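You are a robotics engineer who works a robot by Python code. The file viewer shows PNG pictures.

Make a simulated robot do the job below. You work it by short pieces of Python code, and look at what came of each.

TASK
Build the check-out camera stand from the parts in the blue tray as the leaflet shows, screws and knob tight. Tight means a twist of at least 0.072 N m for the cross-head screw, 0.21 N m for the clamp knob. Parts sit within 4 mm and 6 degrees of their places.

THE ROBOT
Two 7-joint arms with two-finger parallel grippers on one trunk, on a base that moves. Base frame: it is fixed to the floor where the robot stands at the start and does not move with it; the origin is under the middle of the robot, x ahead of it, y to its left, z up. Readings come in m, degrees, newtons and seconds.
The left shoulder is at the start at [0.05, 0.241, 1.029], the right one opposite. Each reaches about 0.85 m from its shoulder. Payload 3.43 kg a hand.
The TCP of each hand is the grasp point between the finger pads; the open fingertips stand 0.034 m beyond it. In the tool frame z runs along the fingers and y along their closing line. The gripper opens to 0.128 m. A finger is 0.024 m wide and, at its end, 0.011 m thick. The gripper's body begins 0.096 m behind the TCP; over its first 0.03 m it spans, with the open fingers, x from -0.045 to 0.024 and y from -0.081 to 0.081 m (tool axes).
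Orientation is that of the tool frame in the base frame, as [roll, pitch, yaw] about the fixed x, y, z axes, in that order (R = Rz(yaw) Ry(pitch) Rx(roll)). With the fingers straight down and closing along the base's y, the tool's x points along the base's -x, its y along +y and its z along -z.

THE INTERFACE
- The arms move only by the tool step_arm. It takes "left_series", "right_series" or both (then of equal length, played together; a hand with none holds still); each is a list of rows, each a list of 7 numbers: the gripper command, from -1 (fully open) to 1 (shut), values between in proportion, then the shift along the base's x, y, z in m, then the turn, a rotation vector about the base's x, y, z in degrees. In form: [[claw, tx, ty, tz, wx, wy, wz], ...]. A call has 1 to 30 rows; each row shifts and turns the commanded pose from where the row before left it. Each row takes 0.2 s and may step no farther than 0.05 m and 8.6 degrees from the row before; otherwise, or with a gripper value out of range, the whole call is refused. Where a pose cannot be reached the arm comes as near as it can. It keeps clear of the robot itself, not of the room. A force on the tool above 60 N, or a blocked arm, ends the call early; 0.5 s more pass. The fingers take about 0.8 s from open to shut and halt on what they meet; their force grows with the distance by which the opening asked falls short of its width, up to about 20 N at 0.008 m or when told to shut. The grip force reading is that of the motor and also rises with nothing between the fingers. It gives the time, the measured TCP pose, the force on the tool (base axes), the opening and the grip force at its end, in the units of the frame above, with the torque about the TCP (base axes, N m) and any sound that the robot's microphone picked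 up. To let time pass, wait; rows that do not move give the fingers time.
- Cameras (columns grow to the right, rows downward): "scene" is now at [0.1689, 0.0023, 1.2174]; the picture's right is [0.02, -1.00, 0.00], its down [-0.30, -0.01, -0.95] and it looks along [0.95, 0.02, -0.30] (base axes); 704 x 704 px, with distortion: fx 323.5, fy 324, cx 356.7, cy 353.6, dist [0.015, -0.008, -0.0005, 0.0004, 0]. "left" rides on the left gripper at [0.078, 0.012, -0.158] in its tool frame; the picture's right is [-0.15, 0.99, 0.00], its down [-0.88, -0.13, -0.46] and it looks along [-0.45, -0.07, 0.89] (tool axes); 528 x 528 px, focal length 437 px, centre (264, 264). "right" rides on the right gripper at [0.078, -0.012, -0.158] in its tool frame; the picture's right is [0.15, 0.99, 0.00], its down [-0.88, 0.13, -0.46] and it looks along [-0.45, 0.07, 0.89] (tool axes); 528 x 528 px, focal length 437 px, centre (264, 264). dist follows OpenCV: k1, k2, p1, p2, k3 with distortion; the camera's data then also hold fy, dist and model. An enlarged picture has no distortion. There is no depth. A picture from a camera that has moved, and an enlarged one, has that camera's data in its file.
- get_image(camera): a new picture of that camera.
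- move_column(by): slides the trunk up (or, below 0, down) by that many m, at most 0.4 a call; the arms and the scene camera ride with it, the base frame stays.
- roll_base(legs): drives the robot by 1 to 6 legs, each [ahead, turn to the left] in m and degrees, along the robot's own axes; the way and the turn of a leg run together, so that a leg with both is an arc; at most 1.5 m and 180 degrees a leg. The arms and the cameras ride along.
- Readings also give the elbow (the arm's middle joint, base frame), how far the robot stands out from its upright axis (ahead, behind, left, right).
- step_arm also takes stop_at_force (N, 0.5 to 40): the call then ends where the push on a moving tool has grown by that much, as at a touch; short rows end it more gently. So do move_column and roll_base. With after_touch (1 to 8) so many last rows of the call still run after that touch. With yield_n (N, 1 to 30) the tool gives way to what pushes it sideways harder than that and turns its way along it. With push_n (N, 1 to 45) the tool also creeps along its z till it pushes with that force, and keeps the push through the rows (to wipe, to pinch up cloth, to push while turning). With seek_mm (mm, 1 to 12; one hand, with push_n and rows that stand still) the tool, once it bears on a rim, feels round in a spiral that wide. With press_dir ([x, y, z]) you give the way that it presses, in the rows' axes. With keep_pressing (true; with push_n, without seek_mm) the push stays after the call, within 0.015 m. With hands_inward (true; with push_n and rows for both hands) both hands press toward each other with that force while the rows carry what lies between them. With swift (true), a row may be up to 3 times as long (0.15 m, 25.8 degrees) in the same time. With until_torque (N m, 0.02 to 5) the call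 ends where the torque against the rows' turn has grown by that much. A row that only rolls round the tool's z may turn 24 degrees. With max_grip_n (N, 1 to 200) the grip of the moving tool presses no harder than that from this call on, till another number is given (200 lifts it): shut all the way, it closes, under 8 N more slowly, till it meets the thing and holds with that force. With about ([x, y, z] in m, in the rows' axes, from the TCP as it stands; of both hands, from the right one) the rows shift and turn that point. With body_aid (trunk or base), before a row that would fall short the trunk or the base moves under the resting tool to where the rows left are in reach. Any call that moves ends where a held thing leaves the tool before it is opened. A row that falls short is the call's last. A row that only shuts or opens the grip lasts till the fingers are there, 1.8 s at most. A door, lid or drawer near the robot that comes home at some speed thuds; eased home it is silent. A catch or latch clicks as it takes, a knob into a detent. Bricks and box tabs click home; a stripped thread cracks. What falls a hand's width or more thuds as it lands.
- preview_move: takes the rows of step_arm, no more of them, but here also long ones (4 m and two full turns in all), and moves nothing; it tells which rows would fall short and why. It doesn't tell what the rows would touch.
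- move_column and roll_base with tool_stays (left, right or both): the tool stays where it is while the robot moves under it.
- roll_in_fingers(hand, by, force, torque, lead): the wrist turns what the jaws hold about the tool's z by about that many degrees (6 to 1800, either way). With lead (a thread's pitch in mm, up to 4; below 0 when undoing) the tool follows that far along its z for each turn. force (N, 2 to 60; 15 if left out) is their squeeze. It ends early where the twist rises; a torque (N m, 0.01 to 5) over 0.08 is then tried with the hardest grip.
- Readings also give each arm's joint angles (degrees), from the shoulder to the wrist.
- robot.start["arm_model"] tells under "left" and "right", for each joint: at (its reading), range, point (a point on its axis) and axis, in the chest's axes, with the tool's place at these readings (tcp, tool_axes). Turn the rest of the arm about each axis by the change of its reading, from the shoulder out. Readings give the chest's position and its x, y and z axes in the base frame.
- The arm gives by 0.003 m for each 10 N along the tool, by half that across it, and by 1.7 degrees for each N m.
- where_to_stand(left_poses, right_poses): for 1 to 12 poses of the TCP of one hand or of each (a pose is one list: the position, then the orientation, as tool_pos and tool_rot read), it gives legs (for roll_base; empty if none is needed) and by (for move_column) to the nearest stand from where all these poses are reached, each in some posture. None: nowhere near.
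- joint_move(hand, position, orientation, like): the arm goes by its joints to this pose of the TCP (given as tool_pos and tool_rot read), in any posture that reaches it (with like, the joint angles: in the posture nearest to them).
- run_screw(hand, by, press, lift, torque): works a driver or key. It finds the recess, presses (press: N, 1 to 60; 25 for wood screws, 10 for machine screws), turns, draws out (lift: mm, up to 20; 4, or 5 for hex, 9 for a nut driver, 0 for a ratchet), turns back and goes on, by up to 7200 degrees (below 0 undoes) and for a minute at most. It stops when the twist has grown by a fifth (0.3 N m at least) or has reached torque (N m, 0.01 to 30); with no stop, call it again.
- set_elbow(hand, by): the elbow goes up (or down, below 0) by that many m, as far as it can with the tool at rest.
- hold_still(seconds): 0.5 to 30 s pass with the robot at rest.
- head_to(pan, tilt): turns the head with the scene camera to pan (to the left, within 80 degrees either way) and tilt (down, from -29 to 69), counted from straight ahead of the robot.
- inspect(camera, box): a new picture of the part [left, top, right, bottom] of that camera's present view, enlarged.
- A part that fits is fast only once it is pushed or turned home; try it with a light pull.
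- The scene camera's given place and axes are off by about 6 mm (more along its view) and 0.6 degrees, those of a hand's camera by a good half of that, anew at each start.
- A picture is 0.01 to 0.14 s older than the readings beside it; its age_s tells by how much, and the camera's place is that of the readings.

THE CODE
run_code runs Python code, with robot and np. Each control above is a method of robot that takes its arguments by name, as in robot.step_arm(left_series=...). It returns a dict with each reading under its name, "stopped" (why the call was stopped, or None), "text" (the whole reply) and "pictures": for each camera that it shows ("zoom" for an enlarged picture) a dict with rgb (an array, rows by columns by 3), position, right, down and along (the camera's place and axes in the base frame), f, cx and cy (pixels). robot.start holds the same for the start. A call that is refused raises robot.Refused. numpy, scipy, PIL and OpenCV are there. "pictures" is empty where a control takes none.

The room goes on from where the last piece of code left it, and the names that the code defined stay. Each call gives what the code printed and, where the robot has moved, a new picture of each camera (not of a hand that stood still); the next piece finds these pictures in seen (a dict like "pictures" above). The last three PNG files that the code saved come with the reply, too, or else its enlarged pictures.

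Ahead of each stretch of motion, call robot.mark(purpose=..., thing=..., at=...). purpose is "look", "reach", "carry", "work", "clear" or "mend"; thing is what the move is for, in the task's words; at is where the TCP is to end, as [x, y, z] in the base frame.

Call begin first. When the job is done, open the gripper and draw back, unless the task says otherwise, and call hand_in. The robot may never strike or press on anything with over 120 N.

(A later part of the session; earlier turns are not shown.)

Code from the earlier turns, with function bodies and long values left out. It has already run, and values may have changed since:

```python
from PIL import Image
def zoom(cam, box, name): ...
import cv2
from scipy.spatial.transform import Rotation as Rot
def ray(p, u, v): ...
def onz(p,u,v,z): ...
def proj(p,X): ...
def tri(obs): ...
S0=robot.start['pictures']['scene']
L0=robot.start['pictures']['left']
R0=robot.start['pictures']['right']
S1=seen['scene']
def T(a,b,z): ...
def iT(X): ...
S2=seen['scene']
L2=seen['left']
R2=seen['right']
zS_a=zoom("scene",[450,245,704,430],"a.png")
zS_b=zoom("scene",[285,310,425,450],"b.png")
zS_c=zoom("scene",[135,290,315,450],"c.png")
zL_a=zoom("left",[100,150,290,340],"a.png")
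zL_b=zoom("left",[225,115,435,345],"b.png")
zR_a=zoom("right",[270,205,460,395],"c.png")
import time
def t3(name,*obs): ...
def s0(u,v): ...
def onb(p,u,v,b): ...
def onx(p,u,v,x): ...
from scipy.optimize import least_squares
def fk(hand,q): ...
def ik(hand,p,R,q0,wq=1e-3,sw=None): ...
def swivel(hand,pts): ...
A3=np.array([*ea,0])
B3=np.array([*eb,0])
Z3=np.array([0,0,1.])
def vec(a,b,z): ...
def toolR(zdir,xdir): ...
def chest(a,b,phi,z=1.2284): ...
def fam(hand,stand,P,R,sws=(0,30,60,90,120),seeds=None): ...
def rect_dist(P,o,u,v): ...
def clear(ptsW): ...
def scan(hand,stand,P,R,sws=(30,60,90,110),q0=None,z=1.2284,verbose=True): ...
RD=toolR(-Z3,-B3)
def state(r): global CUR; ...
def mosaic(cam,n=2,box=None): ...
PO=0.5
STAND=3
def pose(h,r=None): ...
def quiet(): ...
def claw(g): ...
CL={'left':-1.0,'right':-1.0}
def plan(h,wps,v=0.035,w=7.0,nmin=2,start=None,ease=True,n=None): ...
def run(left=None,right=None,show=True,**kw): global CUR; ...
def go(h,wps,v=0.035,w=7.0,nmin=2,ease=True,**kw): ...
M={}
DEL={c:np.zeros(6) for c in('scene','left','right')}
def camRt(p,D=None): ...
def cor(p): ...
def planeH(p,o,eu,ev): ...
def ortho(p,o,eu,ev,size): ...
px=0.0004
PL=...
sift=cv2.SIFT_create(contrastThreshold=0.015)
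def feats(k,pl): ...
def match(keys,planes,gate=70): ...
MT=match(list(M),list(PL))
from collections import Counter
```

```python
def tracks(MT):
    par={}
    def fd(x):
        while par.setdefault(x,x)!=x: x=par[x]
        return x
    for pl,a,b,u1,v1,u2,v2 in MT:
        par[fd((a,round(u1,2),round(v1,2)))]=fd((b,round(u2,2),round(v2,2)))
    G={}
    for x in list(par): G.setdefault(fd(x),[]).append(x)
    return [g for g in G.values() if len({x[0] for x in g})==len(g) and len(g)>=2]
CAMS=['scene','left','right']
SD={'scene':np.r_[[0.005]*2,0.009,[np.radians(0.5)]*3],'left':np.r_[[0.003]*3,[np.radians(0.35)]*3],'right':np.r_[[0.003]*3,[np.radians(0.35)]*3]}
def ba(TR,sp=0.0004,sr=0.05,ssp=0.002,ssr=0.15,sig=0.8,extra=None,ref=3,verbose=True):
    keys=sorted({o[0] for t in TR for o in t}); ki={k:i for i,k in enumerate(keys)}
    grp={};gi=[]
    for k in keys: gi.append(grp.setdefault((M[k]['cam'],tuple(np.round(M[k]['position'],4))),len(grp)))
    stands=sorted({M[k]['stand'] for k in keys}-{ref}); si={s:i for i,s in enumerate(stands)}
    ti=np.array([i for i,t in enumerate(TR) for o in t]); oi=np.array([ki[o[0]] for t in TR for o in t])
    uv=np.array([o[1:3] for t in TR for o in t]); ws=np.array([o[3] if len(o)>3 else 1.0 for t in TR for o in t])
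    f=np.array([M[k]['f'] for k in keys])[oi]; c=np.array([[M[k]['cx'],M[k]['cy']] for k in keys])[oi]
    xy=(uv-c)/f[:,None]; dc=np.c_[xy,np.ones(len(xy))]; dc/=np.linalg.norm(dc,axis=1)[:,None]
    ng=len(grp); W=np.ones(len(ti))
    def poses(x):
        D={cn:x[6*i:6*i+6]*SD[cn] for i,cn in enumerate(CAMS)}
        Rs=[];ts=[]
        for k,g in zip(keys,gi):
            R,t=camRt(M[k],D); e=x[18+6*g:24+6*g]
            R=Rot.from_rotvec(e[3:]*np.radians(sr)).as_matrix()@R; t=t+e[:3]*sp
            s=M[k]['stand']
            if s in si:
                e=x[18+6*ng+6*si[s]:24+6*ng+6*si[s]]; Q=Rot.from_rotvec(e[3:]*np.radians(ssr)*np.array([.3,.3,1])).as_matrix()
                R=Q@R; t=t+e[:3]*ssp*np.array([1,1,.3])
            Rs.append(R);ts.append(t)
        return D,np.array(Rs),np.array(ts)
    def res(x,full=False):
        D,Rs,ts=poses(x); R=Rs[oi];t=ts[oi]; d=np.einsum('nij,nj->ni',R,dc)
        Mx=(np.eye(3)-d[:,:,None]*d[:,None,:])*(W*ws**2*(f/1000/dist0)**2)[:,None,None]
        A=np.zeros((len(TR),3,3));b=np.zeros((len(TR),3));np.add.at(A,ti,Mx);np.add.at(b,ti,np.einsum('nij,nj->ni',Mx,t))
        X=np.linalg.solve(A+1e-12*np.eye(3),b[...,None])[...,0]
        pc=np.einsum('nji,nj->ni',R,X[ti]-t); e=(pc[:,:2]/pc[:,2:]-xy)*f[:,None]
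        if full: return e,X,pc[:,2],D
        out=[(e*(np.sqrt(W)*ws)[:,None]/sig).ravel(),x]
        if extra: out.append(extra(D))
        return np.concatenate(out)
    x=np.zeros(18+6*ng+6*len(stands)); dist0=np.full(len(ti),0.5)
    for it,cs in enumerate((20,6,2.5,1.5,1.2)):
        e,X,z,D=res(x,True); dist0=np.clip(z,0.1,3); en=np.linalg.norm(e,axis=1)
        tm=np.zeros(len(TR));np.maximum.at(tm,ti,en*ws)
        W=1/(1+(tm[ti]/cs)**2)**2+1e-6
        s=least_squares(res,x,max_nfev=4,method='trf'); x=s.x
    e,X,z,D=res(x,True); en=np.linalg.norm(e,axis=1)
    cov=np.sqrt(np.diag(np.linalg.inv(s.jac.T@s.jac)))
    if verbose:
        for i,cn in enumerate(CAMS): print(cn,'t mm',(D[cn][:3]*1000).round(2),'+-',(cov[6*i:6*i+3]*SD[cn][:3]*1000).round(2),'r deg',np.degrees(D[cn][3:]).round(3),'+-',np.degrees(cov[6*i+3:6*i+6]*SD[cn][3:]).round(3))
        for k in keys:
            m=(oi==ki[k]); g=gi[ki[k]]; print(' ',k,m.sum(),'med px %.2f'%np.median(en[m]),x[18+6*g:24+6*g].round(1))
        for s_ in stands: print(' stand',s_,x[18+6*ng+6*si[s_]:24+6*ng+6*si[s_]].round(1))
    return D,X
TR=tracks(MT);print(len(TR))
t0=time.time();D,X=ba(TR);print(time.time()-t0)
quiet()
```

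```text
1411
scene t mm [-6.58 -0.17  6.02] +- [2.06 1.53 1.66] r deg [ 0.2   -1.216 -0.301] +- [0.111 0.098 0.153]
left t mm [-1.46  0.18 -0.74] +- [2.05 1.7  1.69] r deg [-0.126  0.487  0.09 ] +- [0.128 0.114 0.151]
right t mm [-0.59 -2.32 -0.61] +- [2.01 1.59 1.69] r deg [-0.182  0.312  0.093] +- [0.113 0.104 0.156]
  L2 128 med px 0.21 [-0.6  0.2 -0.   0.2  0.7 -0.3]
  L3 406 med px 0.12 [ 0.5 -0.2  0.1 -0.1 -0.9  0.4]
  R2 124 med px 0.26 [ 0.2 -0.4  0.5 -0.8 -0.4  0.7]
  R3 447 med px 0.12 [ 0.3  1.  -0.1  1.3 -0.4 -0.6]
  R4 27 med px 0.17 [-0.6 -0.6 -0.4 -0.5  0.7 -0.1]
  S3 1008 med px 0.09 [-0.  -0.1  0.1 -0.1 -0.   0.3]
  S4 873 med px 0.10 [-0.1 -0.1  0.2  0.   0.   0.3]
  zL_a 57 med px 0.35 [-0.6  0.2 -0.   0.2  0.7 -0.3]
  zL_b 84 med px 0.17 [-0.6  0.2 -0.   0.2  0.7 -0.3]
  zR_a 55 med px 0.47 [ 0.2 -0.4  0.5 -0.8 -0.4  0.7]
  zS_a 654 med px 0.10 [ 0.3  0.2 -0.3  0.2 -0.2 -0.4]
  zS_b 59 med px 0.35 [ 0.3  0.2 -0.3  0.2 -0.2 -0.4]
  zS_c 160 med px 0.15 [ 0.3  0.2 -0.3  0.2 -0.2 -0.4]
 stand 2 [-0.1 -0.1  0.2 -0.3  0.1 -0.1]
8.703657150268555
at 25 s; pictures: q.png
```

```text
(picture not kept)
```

```python
DEL=D
def P_(k): return cor(M[k]) if isinstance(k,str) else cor(k)
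def crop(k,c,half,scale=None,pts=(),lines=(),gamma=0.6,grid=True,size=700):
    p=M[k] if isinstance(k,str) else k; pc=cor(p)
    if len(c)==3: c=proj(pc,c)
    scale=scale or size/(2*half); x0,y0=c[0]-half,c[1]-half; n=int(2*half*scale)
    Mx=np.array([[scale,0,(-x0+PO)*scale-PO],[0,scale,(-y0+PO)*scale-PO]])
    im=cv2.warpAffine(p['rgb'],Mx,(n,n),flags=cv2.INTER_CUBIC)
    im=np.ascontiguousarray((255*(im/255.)**gamma).astype(np.uint8))
    tp=lambda X:(lambda u:(int(round(((u[0]-x0)*scale-PO)*16)),int(round(((u[1]-y0)*scale-PO)*16))))(proj(pc,X) if len(X)==3 else X)
    for L in lines:
        for a,b in zip(L[:-1],L[1:]): cv2.line(im,tp(a),tp(b),(0,255,0),1,cv2.LINE_AA,4)
    for X in pts: cv2.circle(im,tp(X),40,(255,0,0),1,cv2.LINE_AA,4)
    q={kk:p[kk] for kk in p if kk!='rgb'}; q.update(rgb=im,f=p['f']*scale,cx=(p['cx']-x0)*scale,cy=(p['cy']-y0)*scale)
    return q
def save(name,*qs,cols=2):
    ims=[q['rgb'] if isinstance(q,dict) else q for q in qs]
    h=max(i.shape[0] for i in ims);w=max(i.shape[1] for i in ims)
    ims=[np.pad(i,((0,h-i.shape[0]),(0,w-i.shape[1]),(0,0))) for i in ims]
    if len(ims)>cols:
        while len(ims)%cols: ims.append(np.zeros_like(ims[0]))
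    Image.fromarray(np.vstack([np.hstack(ims[i:i+cols]) for i in range(0,len(ims),cols)])).save(name)
def fingers(p,gap=None,tool=None):
    t,R=tool or p['tool'];g=gap or p['gap'];L=[]
    for s in(-1,1):
        L.append([t+R@np.array(v) for v in[(0.012,s*g/2,-0.05),(0.012,s*g/2,0.034),(-0.012,s*g/2,0.034),(-0.012,s*g/2,-0.05)]])
        L.append([t+R@np.array(v) for v in[(0.012,s*g/2,0.034),(0.012,s*(g/2+0.011),0.034),(0.012,s*(g/2+0.011),0.01)]])
    return L
c1=crop('R4',(740,660),300,lines=fingers(M['R4'],0.056),size=1000)
c2=crop('S4',M['R4']['tool'][0]+[0,0,0.03],300,lines=fingers(M['R4'],0.056),size=1000)
save('a.png',c1);save('b.png',c2)
```

```text
at 25 s; pictures: a.png, b.png
```

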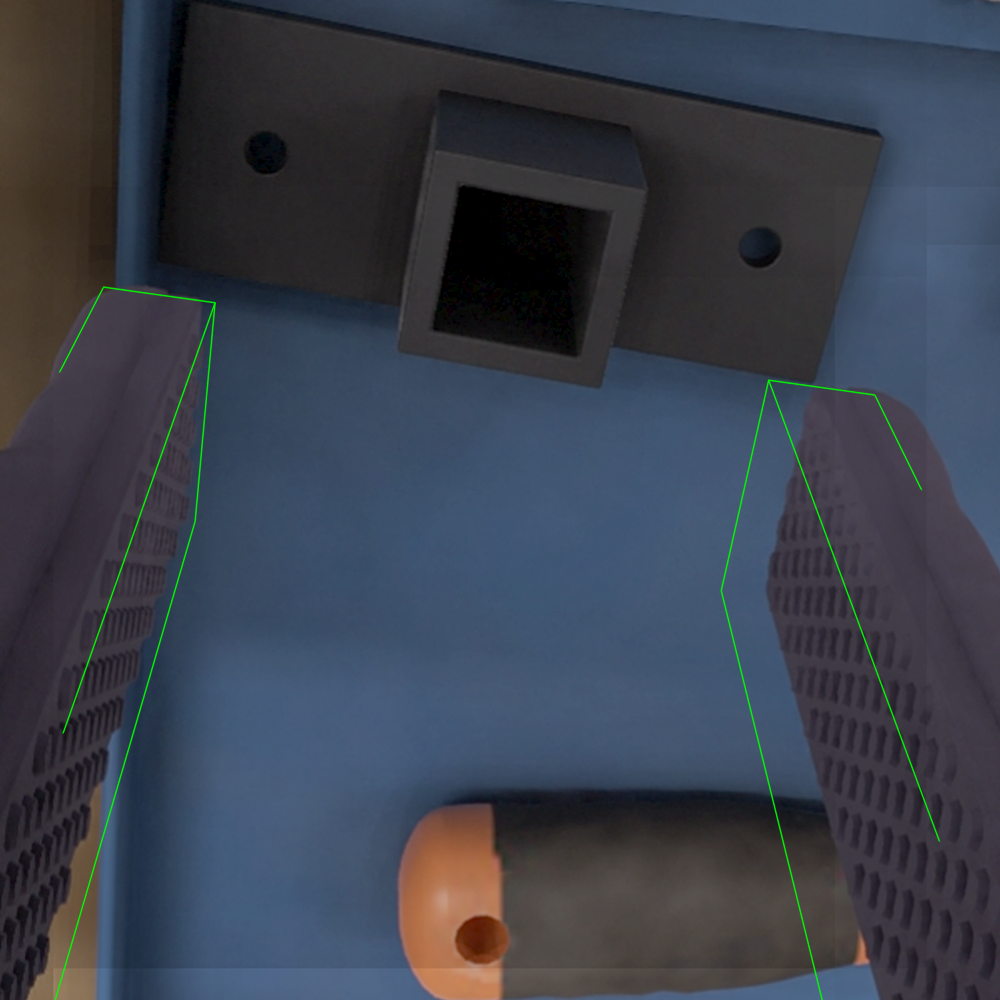

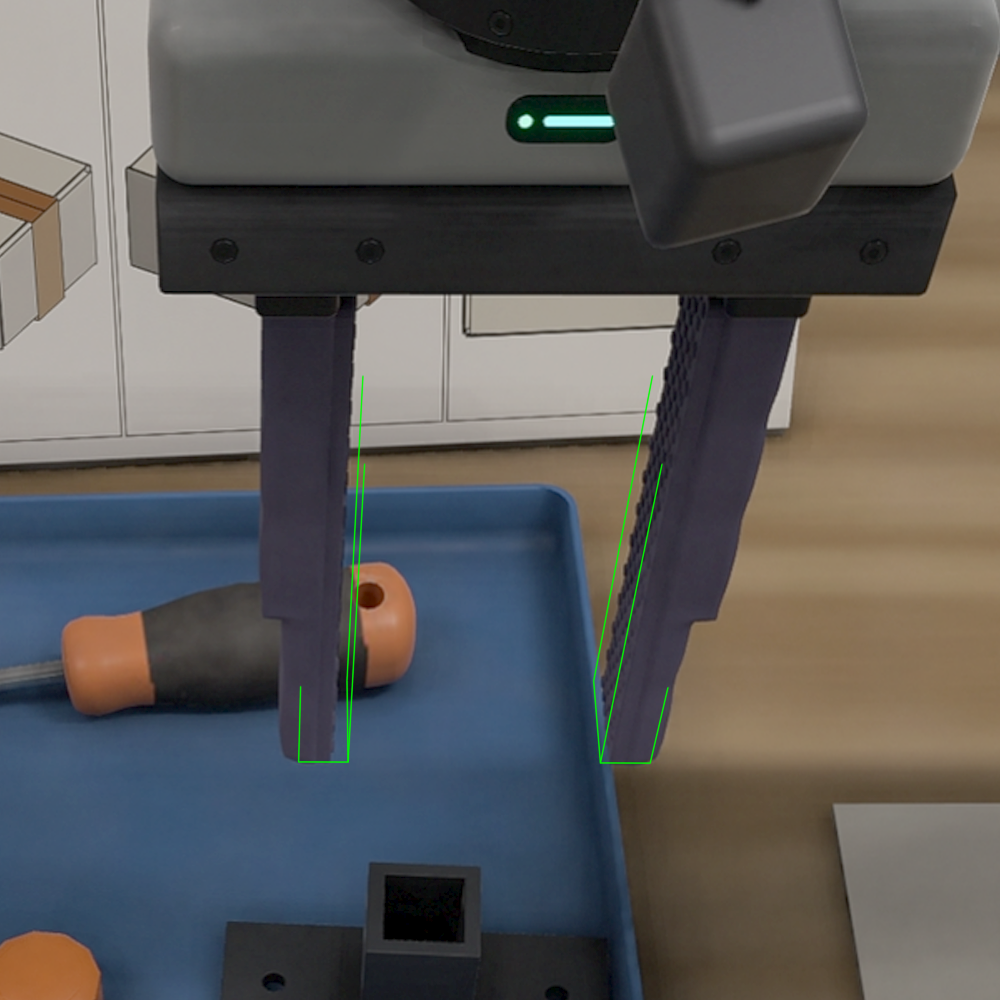

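```python
def rayD(p,u,v,D):
    R,t=camRt(p,D); d=R@np.array([(u-p['cx'])/p['f'],(v-p['cy'])/p['f'],1]); return t,d/np.linalg.norm(d)
def sym_res(D,tool,obs,sig):
    t,R=tool;rs=[]
    for p,u,v,s in obs:
        o,d=rayD(p,u,v,D);o=R.T@(o-t);d=R.T@d;m=np.array([1,s,1]);rs.append((o*m,d*m))
    A=sum(np.eye(3)-np.outer(d,d) for o,d in rs);b=sum((np.eye(3)-np.outer(d,d))@o for o,d in rs)
    X=np.linalg.solve(A,b)
    return np.concatenate([np.cross(X-o,d) for o,d in rs])/sig,X
tl=M['R4']['tool']
SYM=[(tl,[(M['R4'],315.5,1103.5,-1),(M['R4'],1266,1205,1),(c2,370.5,251.5,1),(c2,726.5,252.5,-1)],0.0002),
     (tl,[(M['R4'],401,630,-1),(M['R4'],1087,722,1),(c2,262,617,1),(c2,718,618,-1)],0.0003),
     (M['L3']['tool'],[(dict(L0,cam='left',**{k:M['L3'][k] for k in('position','right','down','along')}),81,429.5,-1),(dict(L0,cam='left',**{k:M['L3'][k] for k in('position','right','down','along')}),429,390.5,1)],0.0003)]
def tipres(D):
    out=[]
    t,R=tl
    for p,u,v,X in [(c1,197,520,(-0.012,-0.0302,0.0335)),(c1,768,586,(-0.012,0.0302,0.0335)),(c2,331,762,(0.012,0.0302,0.034)),(c2,610,763,(0.012,-0.0302,0.034))]:
        o,d=rayD(p,u,v,D); out.append(np.cross(t+R@np.array(X)-o,d)/0.0007)
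    return np.concatenate(out)
def extra(D): return np.concatenate([sym_res(D,*s)[0] for s in SYM]+[tipres(D)])
D,X=ba(TR,extra=extra,verbose=True); DEL=D
for s in SYM: print(sym_res(D,*s))
print(tipres(D).round(1))
def tt(name,*obs,show=True):
    X,res=tri([(P_(p),u,v) for p,u,v in obs])
    if show: print(f"{name:14s}",iT(X),(res*1000).round(2))
    return X
c3=crop('S3',T(0.66,0.16,0.87),170,size=850);c4=crop('L3',T(0.66,0.16,0.87),170,size=850)
save('a.png',c3,c4)
```

```text
scene t mm [-5.95  0.2   7.72] +- [0.61 0.78 1.28] r deg [ 0.309 -1.164 -0.432] +- [0.085 0.07  0.096]
left t mm [-1.38 -0.18  0.72] +- [1.04 1.25 1.27] r deg [-0.235  0.421 -0.014] +- [0.108 0.092 0.102]
right t mm [-1.65 -2.42  0.8 ] +- [0.25 0.46 1.2 ] r deg [-0.286  0.201 -0.035] +- [0.088 0.072 0.101]
  L2 128 med px 0.20 [-0.5  0.  -0.1  0.   0.6 -0.4]
  L3 406 med px 0.11 [ 0.5 -0.   0.1 -0.  -0.8  0.5]
  R2 124 med px 0.25 [ 0.5 -0.2  0.6 -0.6 -0.7  0.8]
  R3 447 med px 0.13 [ 0.6  1.7  0.6  1.9 -0.4 -0.3]
  R4 27 med px 0.15 [-0.1 -0.8 -0.5 -0.6  0.4 -0. ]
  S3 1008 med px 0.09 [-0.4 -0.4 -0.  -0.1  0.2 -0.1]
  S4 873 med px 0.10 [-0.5 -0.4  0.  -0.   0.2 -0.1]
  zL_a 57 med px 0.35 [-0.5  0.  -0.1  0.   0.6 -0.4]
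  zL_b 84 med px 0.17 [-0.5  0.  -0.1  0.   0.6 -0.4]
  zR_a 55 med px 0.49 [ 0.5 -0.2  0.6 -0.6 -0.7  0.8]
  zS_a 654 med px 0.10 [-0.1  0.2 -0.7  0.4 -0.1 -0.4]
  zS_b 59 med px 0.36 [-0.1  0.2 -0.7  0.4 -0.1 -0.4]
  zS_c 160 med px 0.15 [-0.1  0.2 -0.7  0.4 -0.1 -0.4]
 stand 2 [-0.4  0.  -0.3 -0.1 -0.1  0. ]
(array([-0.5043, -0.2588, -0.4419,  0.0659, -0.3824,  0.3694,  0.4442,
        0.0753,  0.5912, -0.13  ,  0.6083, -0.3583]), array([ 0.023 ,  0.0292, -0.1039]))
(array([ 0.5789, -0.1157,  0.2882, -0.3616,  0.1446, -0.222 , -0.2746,
        0.3203, -0.2717,  0.061 , -0.3422,  0.1532]), array([ 0.0113,  0.0464, -0.0098]))
(array([-0.0202, -0.0556,  0.0201,  0.011 ,  0.0605, -0.0111]), array([ 0.0305,  0.0256, -0.1097]))
[ 0.9 -1.2  0.7  1.7  0.1  0.8  0.4 -0.9  0.8 -0.8 -0.  -0.4]
at 25 s; pictures: a.png
```

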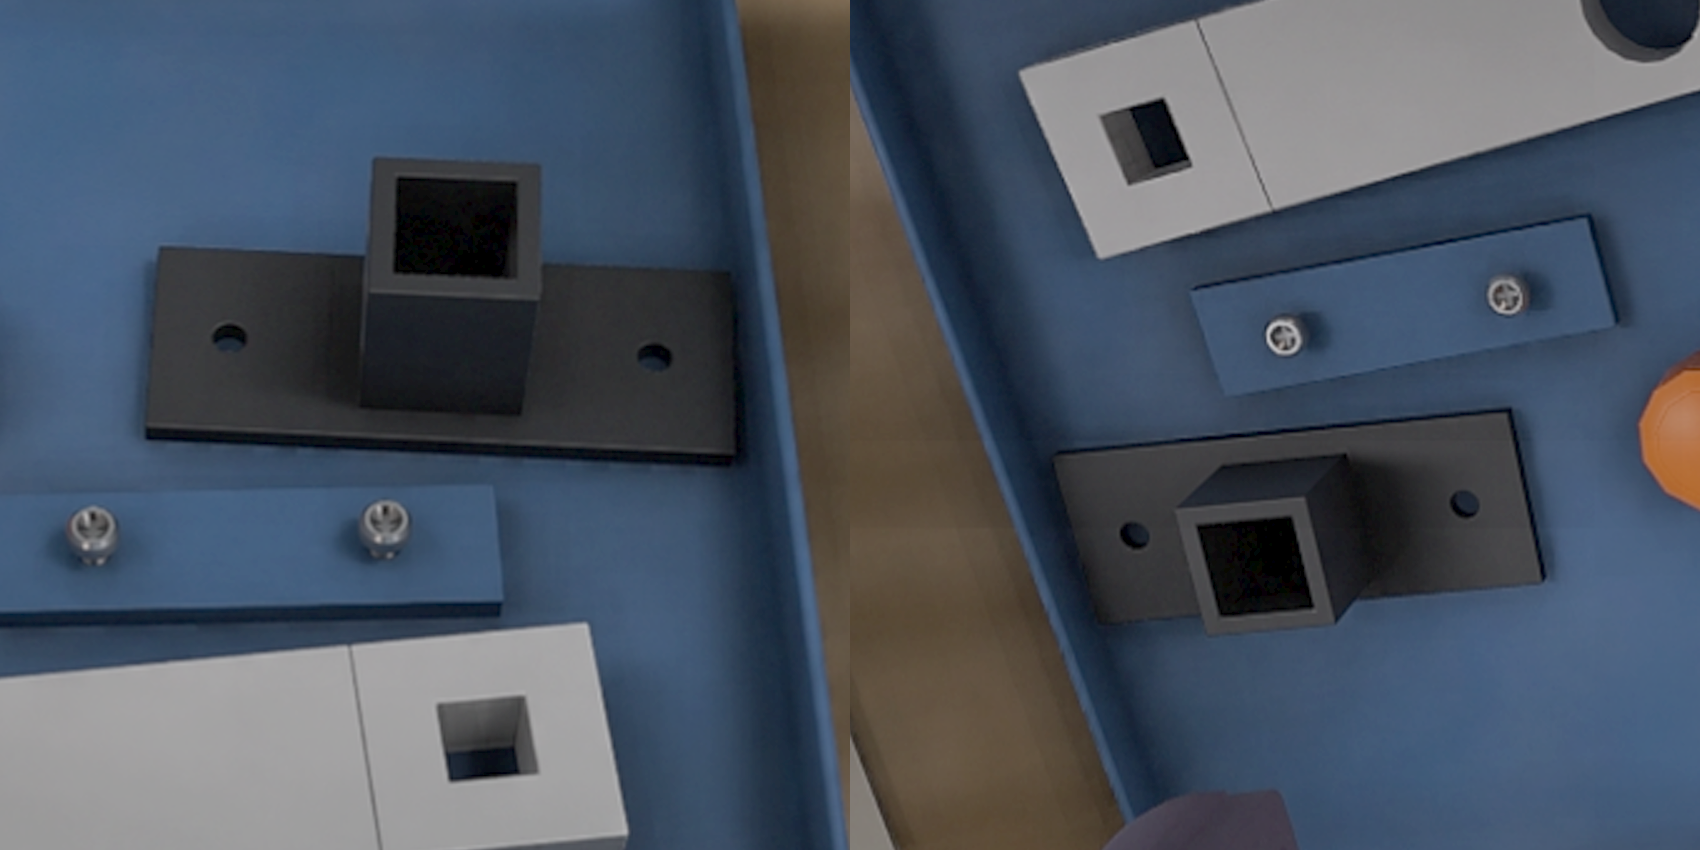

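```python
k=850
sT=[tt('top FR',(c1,433,151),(c3,541,299),(c4,1177-k,508)),
tt('top FL',(c1,647,188),(c3,366,291),(c4,1306-k,497)),
tt('top BL',(c1,601,388),(c3,373,157),(c4,1335-k,624)),
tt('top BR',(c1,398,350),(c3,542,164),(c4,1206-k,635))]
sI=[tt('in FR',(c1,459,185),(c3,517,278),(c4,1198-k,524)),
tt('in FL',(c1,612,212),(c3,394,272),(c4,1292-k,516)),
tt('in BL',(c1,579,357),(c3,397,177),(c4,1314-k,609)),
tt('in BR',(c1,432,330),(c3,518,182),(c4,1220-k,617))]
sH=[tt('hole R',(c1,265,152),(c3,654,357),(c4,1134-k,535)),tt('hole L',(c1,759,247),(c3,229,337),(c4,1464-k,503))]
sF=[tt('fl FL',(c1,883,136),(c3,146,427),(c4,1509-k,411)),tt('fl BL',(c3,160,247),(c4,1541-k,581)),tt('fl BR',(c1,160,262),(c3,731,272),(c4,1099-k,625)),tt('fl FR',(c3,733,454),(c4,1055-k,458))]
scR=tt('screw R',('R4',826,319),(c3,385,519),(c4,1284-k,338));scL=tt('screw L',('R4',1039,344),(c3,93,524),(c4,1505-k,296))
tt('strip FR',('R4',747,251),(c3,502,601),(c4,1192-k,290));tt('strip BR',('R4',735,355),(c3,495,485),(c4,1226-k,395))
tt('arm c',('R4',697,191),(c3,589,623),(c4,1099-k,259))
tt('arm sq BR',('R4',757,128),(c3,526,696),(c4,1128-k,185))
tt('arm sq FL',('R4',831,50),(c3,447,782),(c4,1166-k,97))
d=sH[1]-sH[0];print(np.linalg.norm(d),np.degrees(np.arctan2(d@B3,d@A3)))
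print(iT(np.mean(sT,0)),iT(np.mean(sI,0)),iT(np.mean(sH,0)),iT(np.mean(sF,0)))
for S in(sT,sI,sF): print([round(np.linalg.norm(S[i]-S[i-1])*1000,1) for i in range(4)])
```

```text
top FR         [0.6419 0.1701 0.8925] [0.43 0.1  0.52]
top FL         [0.6707 0.1708 0.8936] [0.24 0.43 0.22]
top BL         [0.6693 0.199  0.894 ] [0.29 0.4  0.31]
top BR         [0.6408 0.1976 0.8942] [0.34 0.22 0.22]
in FR          [0.6458 0.1738 0.8935] [0.44 0.04 0.42]
in FL          [0.6664 0.1745 0.8939] [0.19 0.03 0.17]
in BL          [0.6655 0.1952 0.8934] [0.31 0.29 0.24]
in BR          [0.6449 0.1942 0.8938] [0.42 0.32 0.3 ]
hole R         [0.618  0.1826 0.8593] [0.43 0.42 0.38]
hole L         [0.6934 0.1859 0.8592] [0.48 0.37 0.43]
fl FL          [0.7081 0.1671 0.858 ] [0.28 0.14 0.33]
fl BL          [0.7064 0.2053 0.8598] [0.15 0.15]
fl BR          [0.6034 0.202  0.8587] [0.47 0.32 0.34]
fl FR          [0.6052 0.163  0.8578] [0.24 0.24]
screw R        [0.6666 0.1425 0.8675] [0.31 0.33 0.32]
screw L        [0.7162 0.1405 0.8678] [0.42 0.32 0.45]
strip FR       [0.6467 0.1316 0.8589] [0.5  0.06 0.51]
strip BR       [0.6474 0.1548 0.8594] [0.47 0.1  0.47]
arm c          [0.6337 0.1202 0.8713] [0.42 0.13 0.36]
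arm sq BR      [0.6445 0.1062 0.8712] [0.48 0.18 0.44]
arm sq FL      [0.6575 0.09   0.8711] [0.28 0.31 0.32]
0.07553107897428679 2.4782642303706437
[0.6557 0.1844 0.8936] [0.6557 0.1844 0.8936] [0.6557 0.1842 0.8592] [0.6558 0.1844 0.8586]
[np.float64(27.6), np.float64(28.8), np.float64(28.2), np.float64(28.6)]
[np.float64(20.4), np.float64(20.6), np.float64(20.7), np.float64(20.6)]
[np.float64(103.0), np.float64(38.3), np.float64(103.0), np.float64(39.0)]
at 25 s; pictures: none, as the robot has not moved
```

```python
def down(ang):
    """fingers down; closing line at ang degrees from +a towards +b; camera towards -b at 0"""
    s,c=np.sin(np.radians(ang)),np.cos(np.radians(ang)); return toolR(-Z3,vec(s,-c,0))
def grip(h,c=1.0,n=1,**kw): return run(**{h:[[c,0,0,0,0,0,0]]*n},**kw)
robot.mark(purpose="reach", thing="post socket", at=[*T(0.6557,0.1843,0.902)])
go('right',[(T(0.6557,0.1843,0.95),down(2.3),claw(0.046)),(T(0.6557,0.1843,0.902),None,None)],v=0.025)
M['R5']=mosaic('right',3,[0,0,528,352])
grip('right')
M['R6']=mosaic('right',3,[0,0,528,352])
save('a.png',crop('R6',(733,560),450,size=1000))
```

```text
t 26.3 stop None | base [ 0.69  -0.304] phi 89.8 out [0.532, 0.28, 0.441, 0.357] cz 1.228
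 left: tcp [0.8827 0.093  1.3732] rot [180.    0.  137.4] gap 0.1281 gf 0.1 F [0.1 0.1 0.1] q [ 149.   28. -110.   72.  -43.  115. -135.] elb [ 1.06 -0.1   1.47]
 right: tcp [0.6564 0.1834 0.9024] rot [-179.9   -0.4  134.6] gap 0.0463 gf 0.1 F [-0.5 -0.5 -0.3] q [  93.   12. -111.   81.  -83.   70. -111.] elb [0.4  0.06 1.24]
 >> right joints allow a turn about the tool's z of: [290.0, -60.0]
t 27.3 stop None | base [ 0.69  -0.304] phi 89.8 out [0.532, 0.28, 0.441, 0.357] cz 1.228
 left: tcp [0.8828 0.093  1.3732] rot [180.    0.  137.4] gap 0.1281 gf 0.0 F [-0.4  0.6  0. ] q [ 149.   28. -110.   72.  -43.  115. -135.] elb [ 1.06 -0.1   1.47]
 right: tcp [0.6563 0.1833 0.9023] rot [-179.9   -0.4  134.6] gap 0.0 gf 14.3 F [-0.4 -0.2 -0.2] q [  93.   12. -111.   81.  -83.   70. -111.] elb [0.4  0.06 1.24]
 >> left_mean force: [0.05, -0.09, -0.24]
 >> right_mean force: [0.02, -0.14, -0.09]
 >> right joints allow a turn about the tool's z of: [290.0, -60.0]
at 27 s; pictures: scene, right, a.png
```

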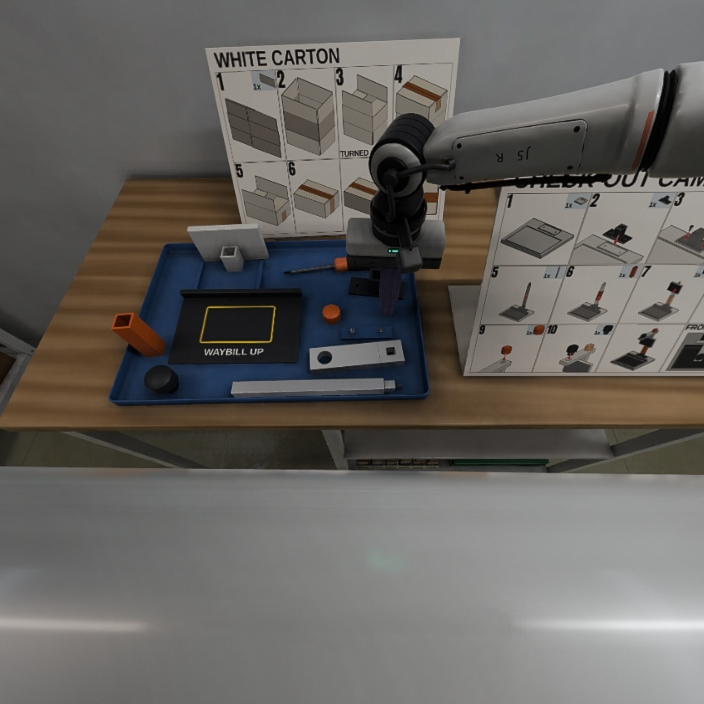

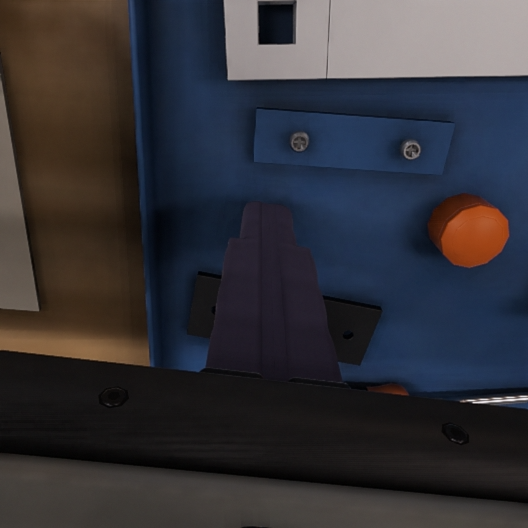

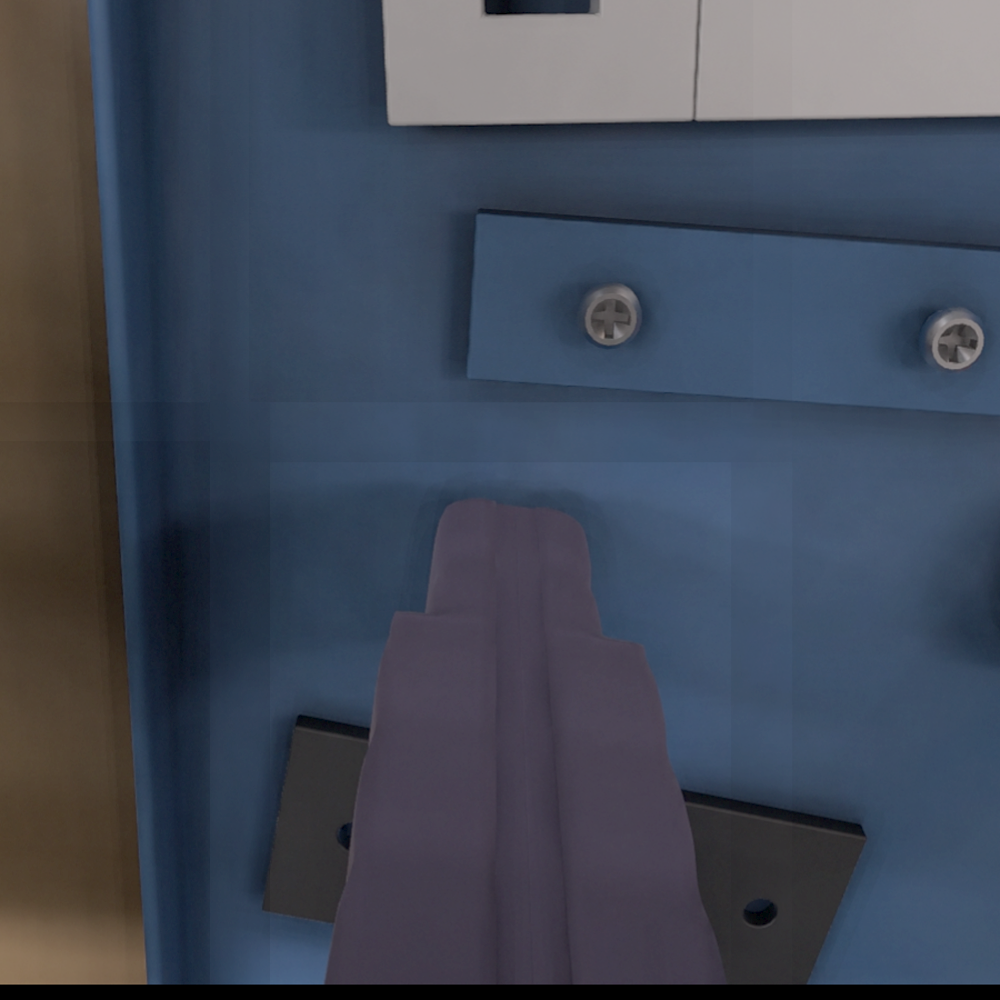

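```python
save('a.png',crop('R5',(733,560),450,size=1000,lines=fingers(M['R5'])))
M['S6']=mosaic('scene',2,[280,220,440,380])
save('b.png',crop('S6',T(0.67,0.23,0.88),450,size=1000))
print(CUR['text'])
```

```text
t: 27.3
left_tool_pos: [1.2221, 0.6462, 1.3732]
left_tool_rot: [180.0, 0.0, 137.4]
left_wrist_force: [0.1, -0.7, 0.0]
left_mean force: [0.05, -0.09, -0.24]
left_wrist_torque: [-0.04, 0.0, -0.02]
left_finger_gap: 0.1281
left_grasp_force: 0.0
left_joint angles: [149.2, 27.9, -110.3, 71.8, -43.2, 115.3, -134.8]
left_elbow: [1.199, 0.9105, 1.47]
right_tool_pos: [1.1337, 0.419, 0.9023]
right_tool_rot: [-179.9, -0.4, 134.6]
right_wrist_force: [-0.4, -0.2, -0.2]
right_mean force: [0.02, -0.14, -0.09]
right_wrist_torque: [-0.05, 0.0, 0.0]
right_finger_gap: 0.0
right_grasp_force: 14.3
right_joint angles: [93.3, 12.2, -111.4, 80.7, -82.7, 70.4, -110.7]
right_elbow: [0.8687, 0.3195, 1.2384]
right joints allow a turn about the tool's z of: [290.0, -60.0]
trunk travel left (down, up): [-0.4, 0.001]
robot x, y, heading: [0.8002, 0.7755, -42.8]
stands out: [0.532, 0.28, 0.441, 0.357]
chest position: [0.8, 0.7741, 1.228]
chest axes: [[0.7364, -0.6766, 0.0], [0.6766, 0.7364, 0.0], [0.0, 0.0, 1.0]]
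head pan, tilt: [-0.1, 61.9]
at 27 s; pictures: a.png, b.png
```

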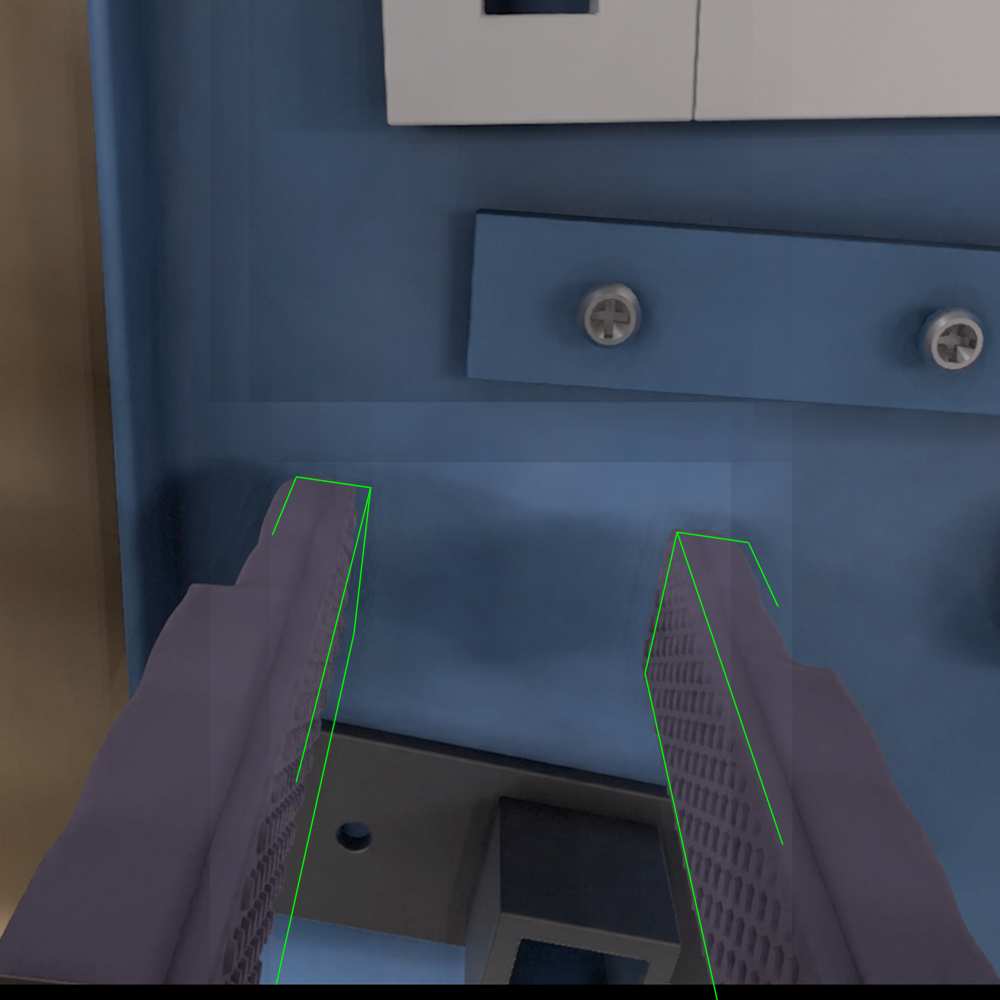

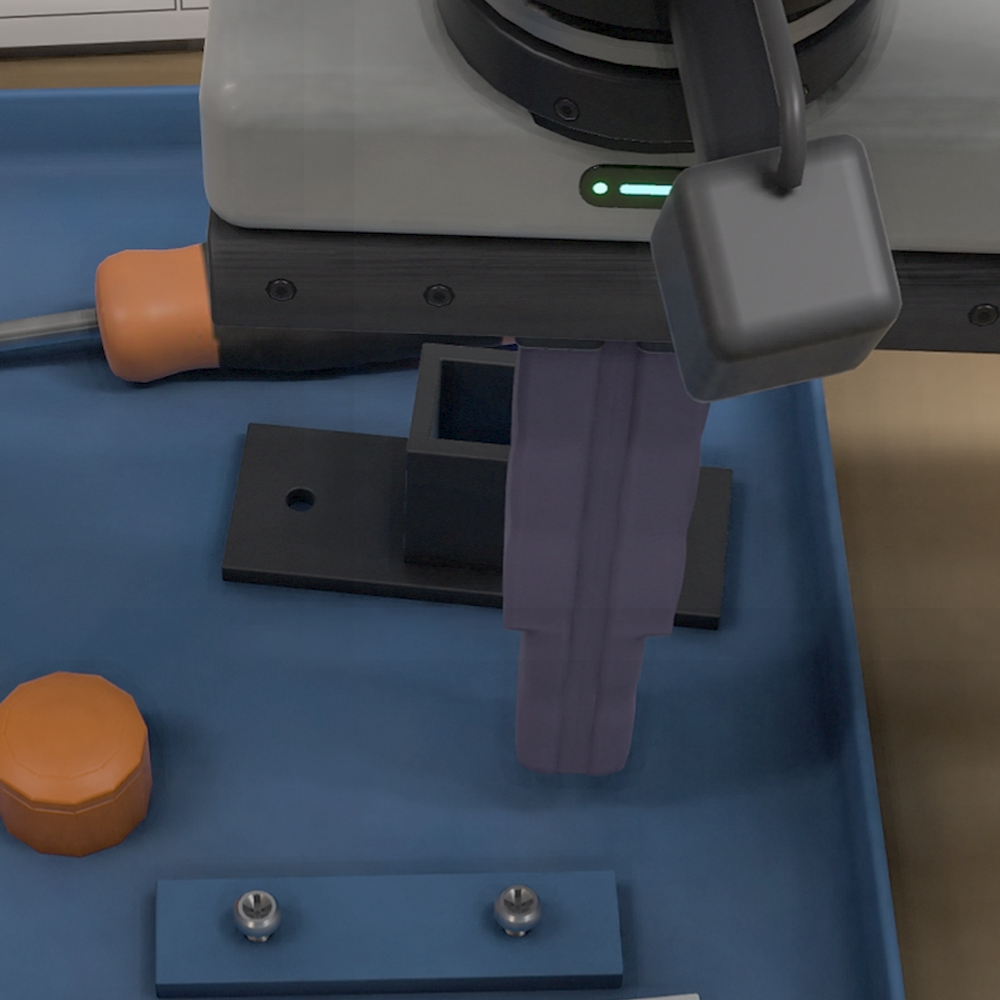

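```python
cA=crop('R5',(733,560),450,size=1000);cB=crop('R6',(733,560),450,size=1000);cS=crop('S6',T(0.67,0.23,0.88),450,size=1000)
def oz(p,u,v,z): return onz(P_(p),u,v,z)
hR=oz(cA,354,836,0.8590);hL=oz(cB,760,912,0.8590);hL2=oz(cS,300,499,0.8590)
print(iT(hR),iT(hL),iT(hL2),np.linalg.norm(hR-hL))
tt('hole L',(cB,760,912),(cS,300,499))
d=hL-hR;ang=np.degrees(np.arctan2(d@B3,d@A3));cen=(hL+hR)/2;print(ang,iT(cen))
e=oz(cB,865,835,0.859)-oz(cB,297,726,0.859);print(np.degrees(np.arctan2(e@B3,e@A3)))
print('tube front corners',iT(oz(cA,497,912,0.8936)),iT(oz(cA,681,943,0.8936)))
tt('screw R',('R4',826,319),(cB,610,320),(cS,518,904));tt('screw L',('R4',1039,344),(cB,957,344),(cS,257,908))
print(iT(oz(cB,610,320,0.8677)),iT(oz('R4',826,319,0.8677)))
```

```text
[0.6345 0.2378 0.859 ] [0.709  0.2462 0.859 ] [0.7109 0.2477 0.859 ] 0.07497087409069816
hole L         [0.7107 0.2499 0.8552] [0.85 0.85]
6.4928078189175755 [0.6718 0.242  0.859 ]
6.2271004710810764
tube front corners [0.6587 0.2262 0.8936] [0.6873 0.2289 0.8936]
screw R        [0.6664 0.1431 0.8652] [0.4  0.84 0.44]
screw L        [0.7163 0.1412 0.8654] [0.36 0.9  0.59]
[0.6653 0.1424 0.8677] [0.6665 0.1428 0.8677]
at 27 s; pictures: none, as the robot has not moved
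```

```python
robot.mark(purpose="mend", thing="post socket (it moved in the tray)", at=[*T(0.672,0.2425,0.902)])
CL['right']=claw(0.05)
rows=plan('right',[(T(0.675,0.200,0.904),down(6.4),None)],n=4)+plan('right',[(T(0.672,0.2425,0.902),None,None)],start=(T(0.675,0.200,0.904),down(6.4)),n=5)
run(right=rows)
M['R7']=mosaic('right',3,[0,0,528,352])
save('a.png',crop('R7',(733,560),450,size=900,lines=fingers(M['R7'])))
```

```text
t 29.4 stop None | base [ 0.69  -0.304] phi 89.8 out [0.593, 0.28, 0.441, 0.315] cz 1.228
 left: tcp [0.8828 0.093  1.3732] rot [180.    0.  137.4] gap 0.1281 gf 0.0 F [ 0.1 -0.9  0.2] q [ 149.   28. -110.   72.  -43.  115. -135.] elb [ 1.06 -0.1   1.47]
 right: tcp [0.6724 0.2432 0.9023] rot [180.    0.3 130.7] gap 0.0497 gf 0.0 F [ 0.7  0.2 -0.8] q [  90.    4. -109.   60.  -80.   73. -119.] elb [0.45 0.06 1.22]
 >> right joints allow a turn about the tool's z of: [300.0, -50.0]
at 29 s; pictures: scene, right, a.png
```

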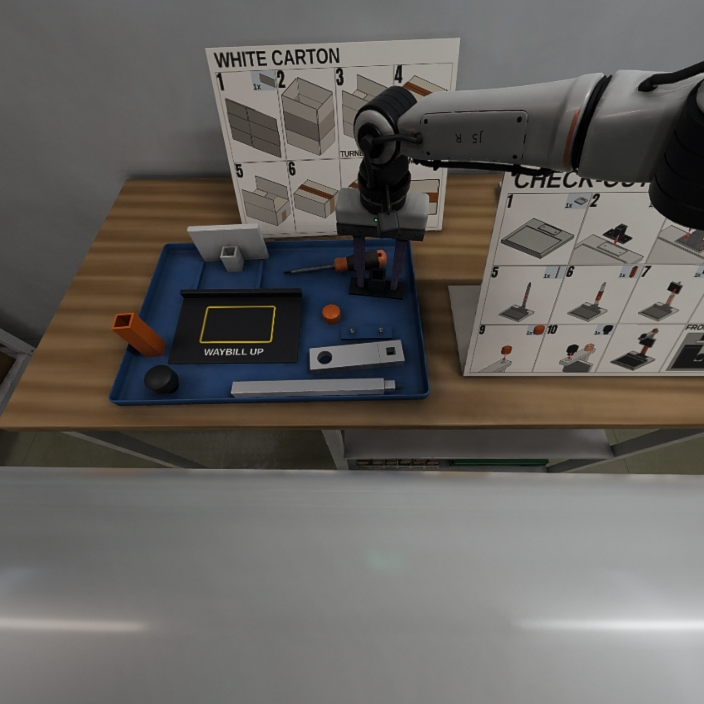

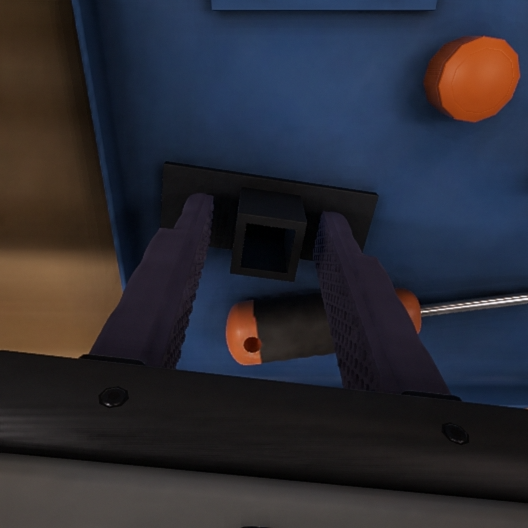

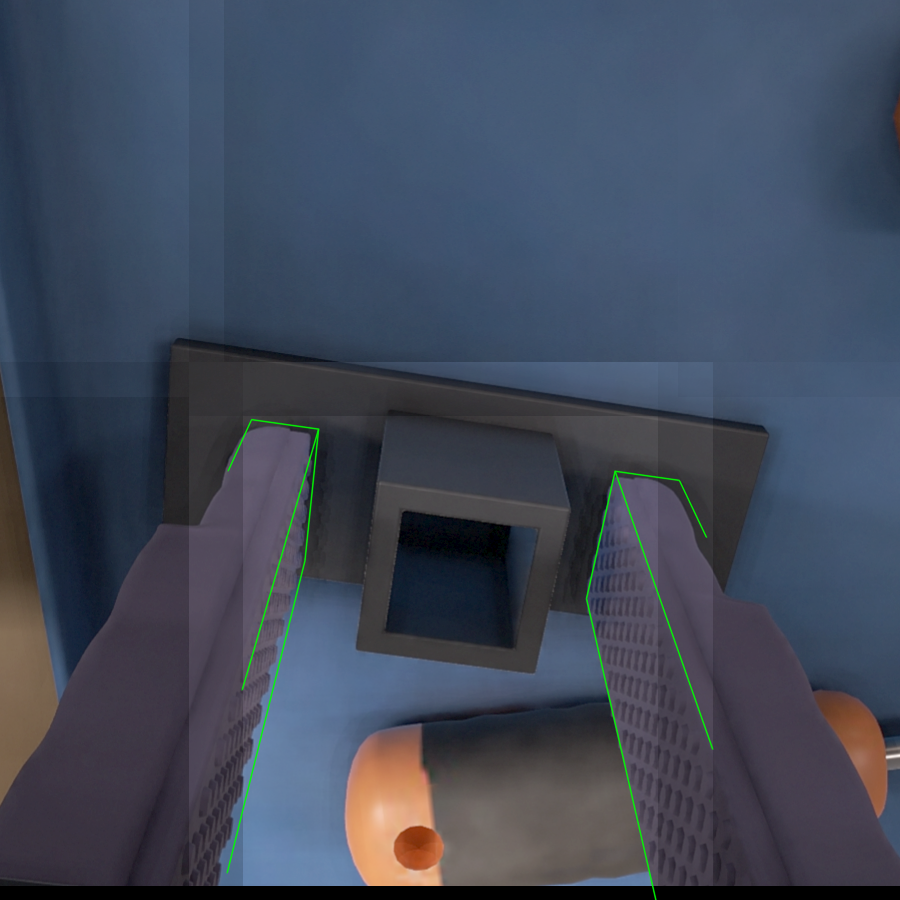

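```python
robot.mark(purpose="reach", thing="post socket", at=[*T(0.672,0.2425,0.902)])
grip('right')
M['R8']=mosaic('right',3,[0,0,528,352])
def basepose(r=None):
    x,y,h=(r or CUR)['robot x, y, heading']; q=iT(np.array([x,y,0])); return q[0],q[1],47-h
def simlegs(legs,st=None):
    a,b,ph=st or basepose(); md=9
    for d,t in legs:
        for i in range(50):
            p=np.radians(ph-t/100); a+=d/50*np.cos(p); b+=d/50*np.sin(p); ph-=t/50
            md=min(md,np.hypot(max(0,-a,a-1.26),max(0,-b)))
        print('  ->',round(a,3),round(b,3),round(ph,1),'min dist',round(md,3))
    return a,b,ph
def rob(x,y,z,r=None):
    r=r or CUR; Rc=np.array(r['chest axes']).T; c=np.array(r['chest position']); p=c+Rc@np.array([x,y,0]); p[2]=z; return p
def robR(R,r=None): return np.array((r or CUR)['chest axes']).T@R
RDOWN=np.diag([-1.,1,-1])
if 0.022<CUR['right_finger_gap']<0.031:
    robot.mark(purpose="carry", thing="post socket", at=[*T(0.232,0.522,0.92)])
    go('right',[(T(0.672,0.24,0.96),None,None),(T(0.65,0.16,1.12),None,None),(T(0.50,0.06,1.24),down(-25),None)])
    M['R9']=mosaic('right',3,[0,0,528,352])
for k in('R3','R4','R5','R6','R7','R8','R9'):
    t,R=M[k]['tool'];print(k,R.T@(M[k]['position']-t),R.T@M[k]['along'],R.T@M[k]['right'])
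simlegs([[-0.2,90],[-0.5,0],[-0.55,80],[-0.08,0],[0,-80],[0.08,0]])
```

```text
t 30.5 stop None | base [ 0.69  -0.304] phi 89.8 out [0.592, 0.28, 0.441, 0.315] cz 1.228
 left: tcp [0.8827 0.0929 1.3732] rot [180.    0.  137.4] gap 0.1281 gf 0.1 F [-0.2  0.6  0.2] q [ 149.   28. -110.   72.  -43.  115. -135.] elb [ 1.06 -0.1   1.47]
 right: tcp [0.6726 0.243  0.9022] rot [-180.     0.5  130.7] gap 0.028 gf 20.5 F [0.1 0.7 0.1] q [  90.    4. -109.   60.  -80.   73. -119.] elb [0.45 0.06 1.22]
 >> left_mean force: [-0.03, 0.07, 0.16]
 >> right_mean force: [-0.18, -0.1, 0.03]
 >> right joints allow a turn about the tool's z of: [300.0, -50.0]
t 34.0 stop None | base [ 0.69  -0.304] phi 89.8 out [0.446, 0.28, 0.441, 0.504] cz 1.228
 left: tcp [0.8826 0.0931 1.3732] rot [180.    0.  137.4] gap 0.1281 gf 0.0 F [ 0.5 -0.8  0. ] q [ 149.   28. -110.   72.  -43.  115. -135.] elb [ 1.06 -0.1   1.47]
 right: tcp [0.4994 0.0615 1.241 ] rot [179.8  -0.1 162.1] gap 0.028 gf 20.2 F [-0.8 -0.   0.5] q [ 129.   44.  -91.  105.  -55.  107. -138.] elb [ 0.25 -0.07  1.38]
 >> right joints allow a turn about the tool's z of: [340.0, -40.0]
R3 [ 0.0756 -0.0133 -0.1583] [-0.4504  0.0676  0.8903] [ 0.1473  0.9891 -0.0006]
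R4 [ 0.0767 -0.0112 -0.1594] [-0.4508  0.069   0.89  ] [ 0.1469  0.9891 -0.0024]
R5 [ 0.0773 -0.0128 -0.1591] [-0.4499  0.0688  0.8905] [ 0.15    0.9886 -0.0006]
R6 [ 0.0773 -0.0128 -0.1591] [-0.4503  0.0689  0.8902] [ 0.15    0.9887 -0.0007]
R7 [ 0.0766 -0.0115 -0.1596] [-0.452   0.0667  0.8896] [0.146  0.9893 0.    ]
R8 [ 0.0763 -0.0115 -0.1599] [-0.4501  0.0669  0.8906] [ 0.1463  0.9893 -0.0004]
R9 [ 0.0771 -0.0123 -0.1603] [-0.452   0.0655  0.8895] [0.1436 0.9897 0.0002]
  -> 0.562 -0.431 -0.2 min dist 0.308
  -> 0.062 -0.429 -0.2 min dist 0.308
  -> -0.325 -0.102 -80.2 min dist 0.308
  -> -0.339 -0.023 -80.2 min dist 0.308
  -> -0.339 -0.023 -0.2 min dist 0.308
  -> -0.259 -0.023 -0.2 min dist 0.26
at 34 s; pictures: scene, right, 124_zoom.png, 125_zoom.png, 126_zoom.png
```

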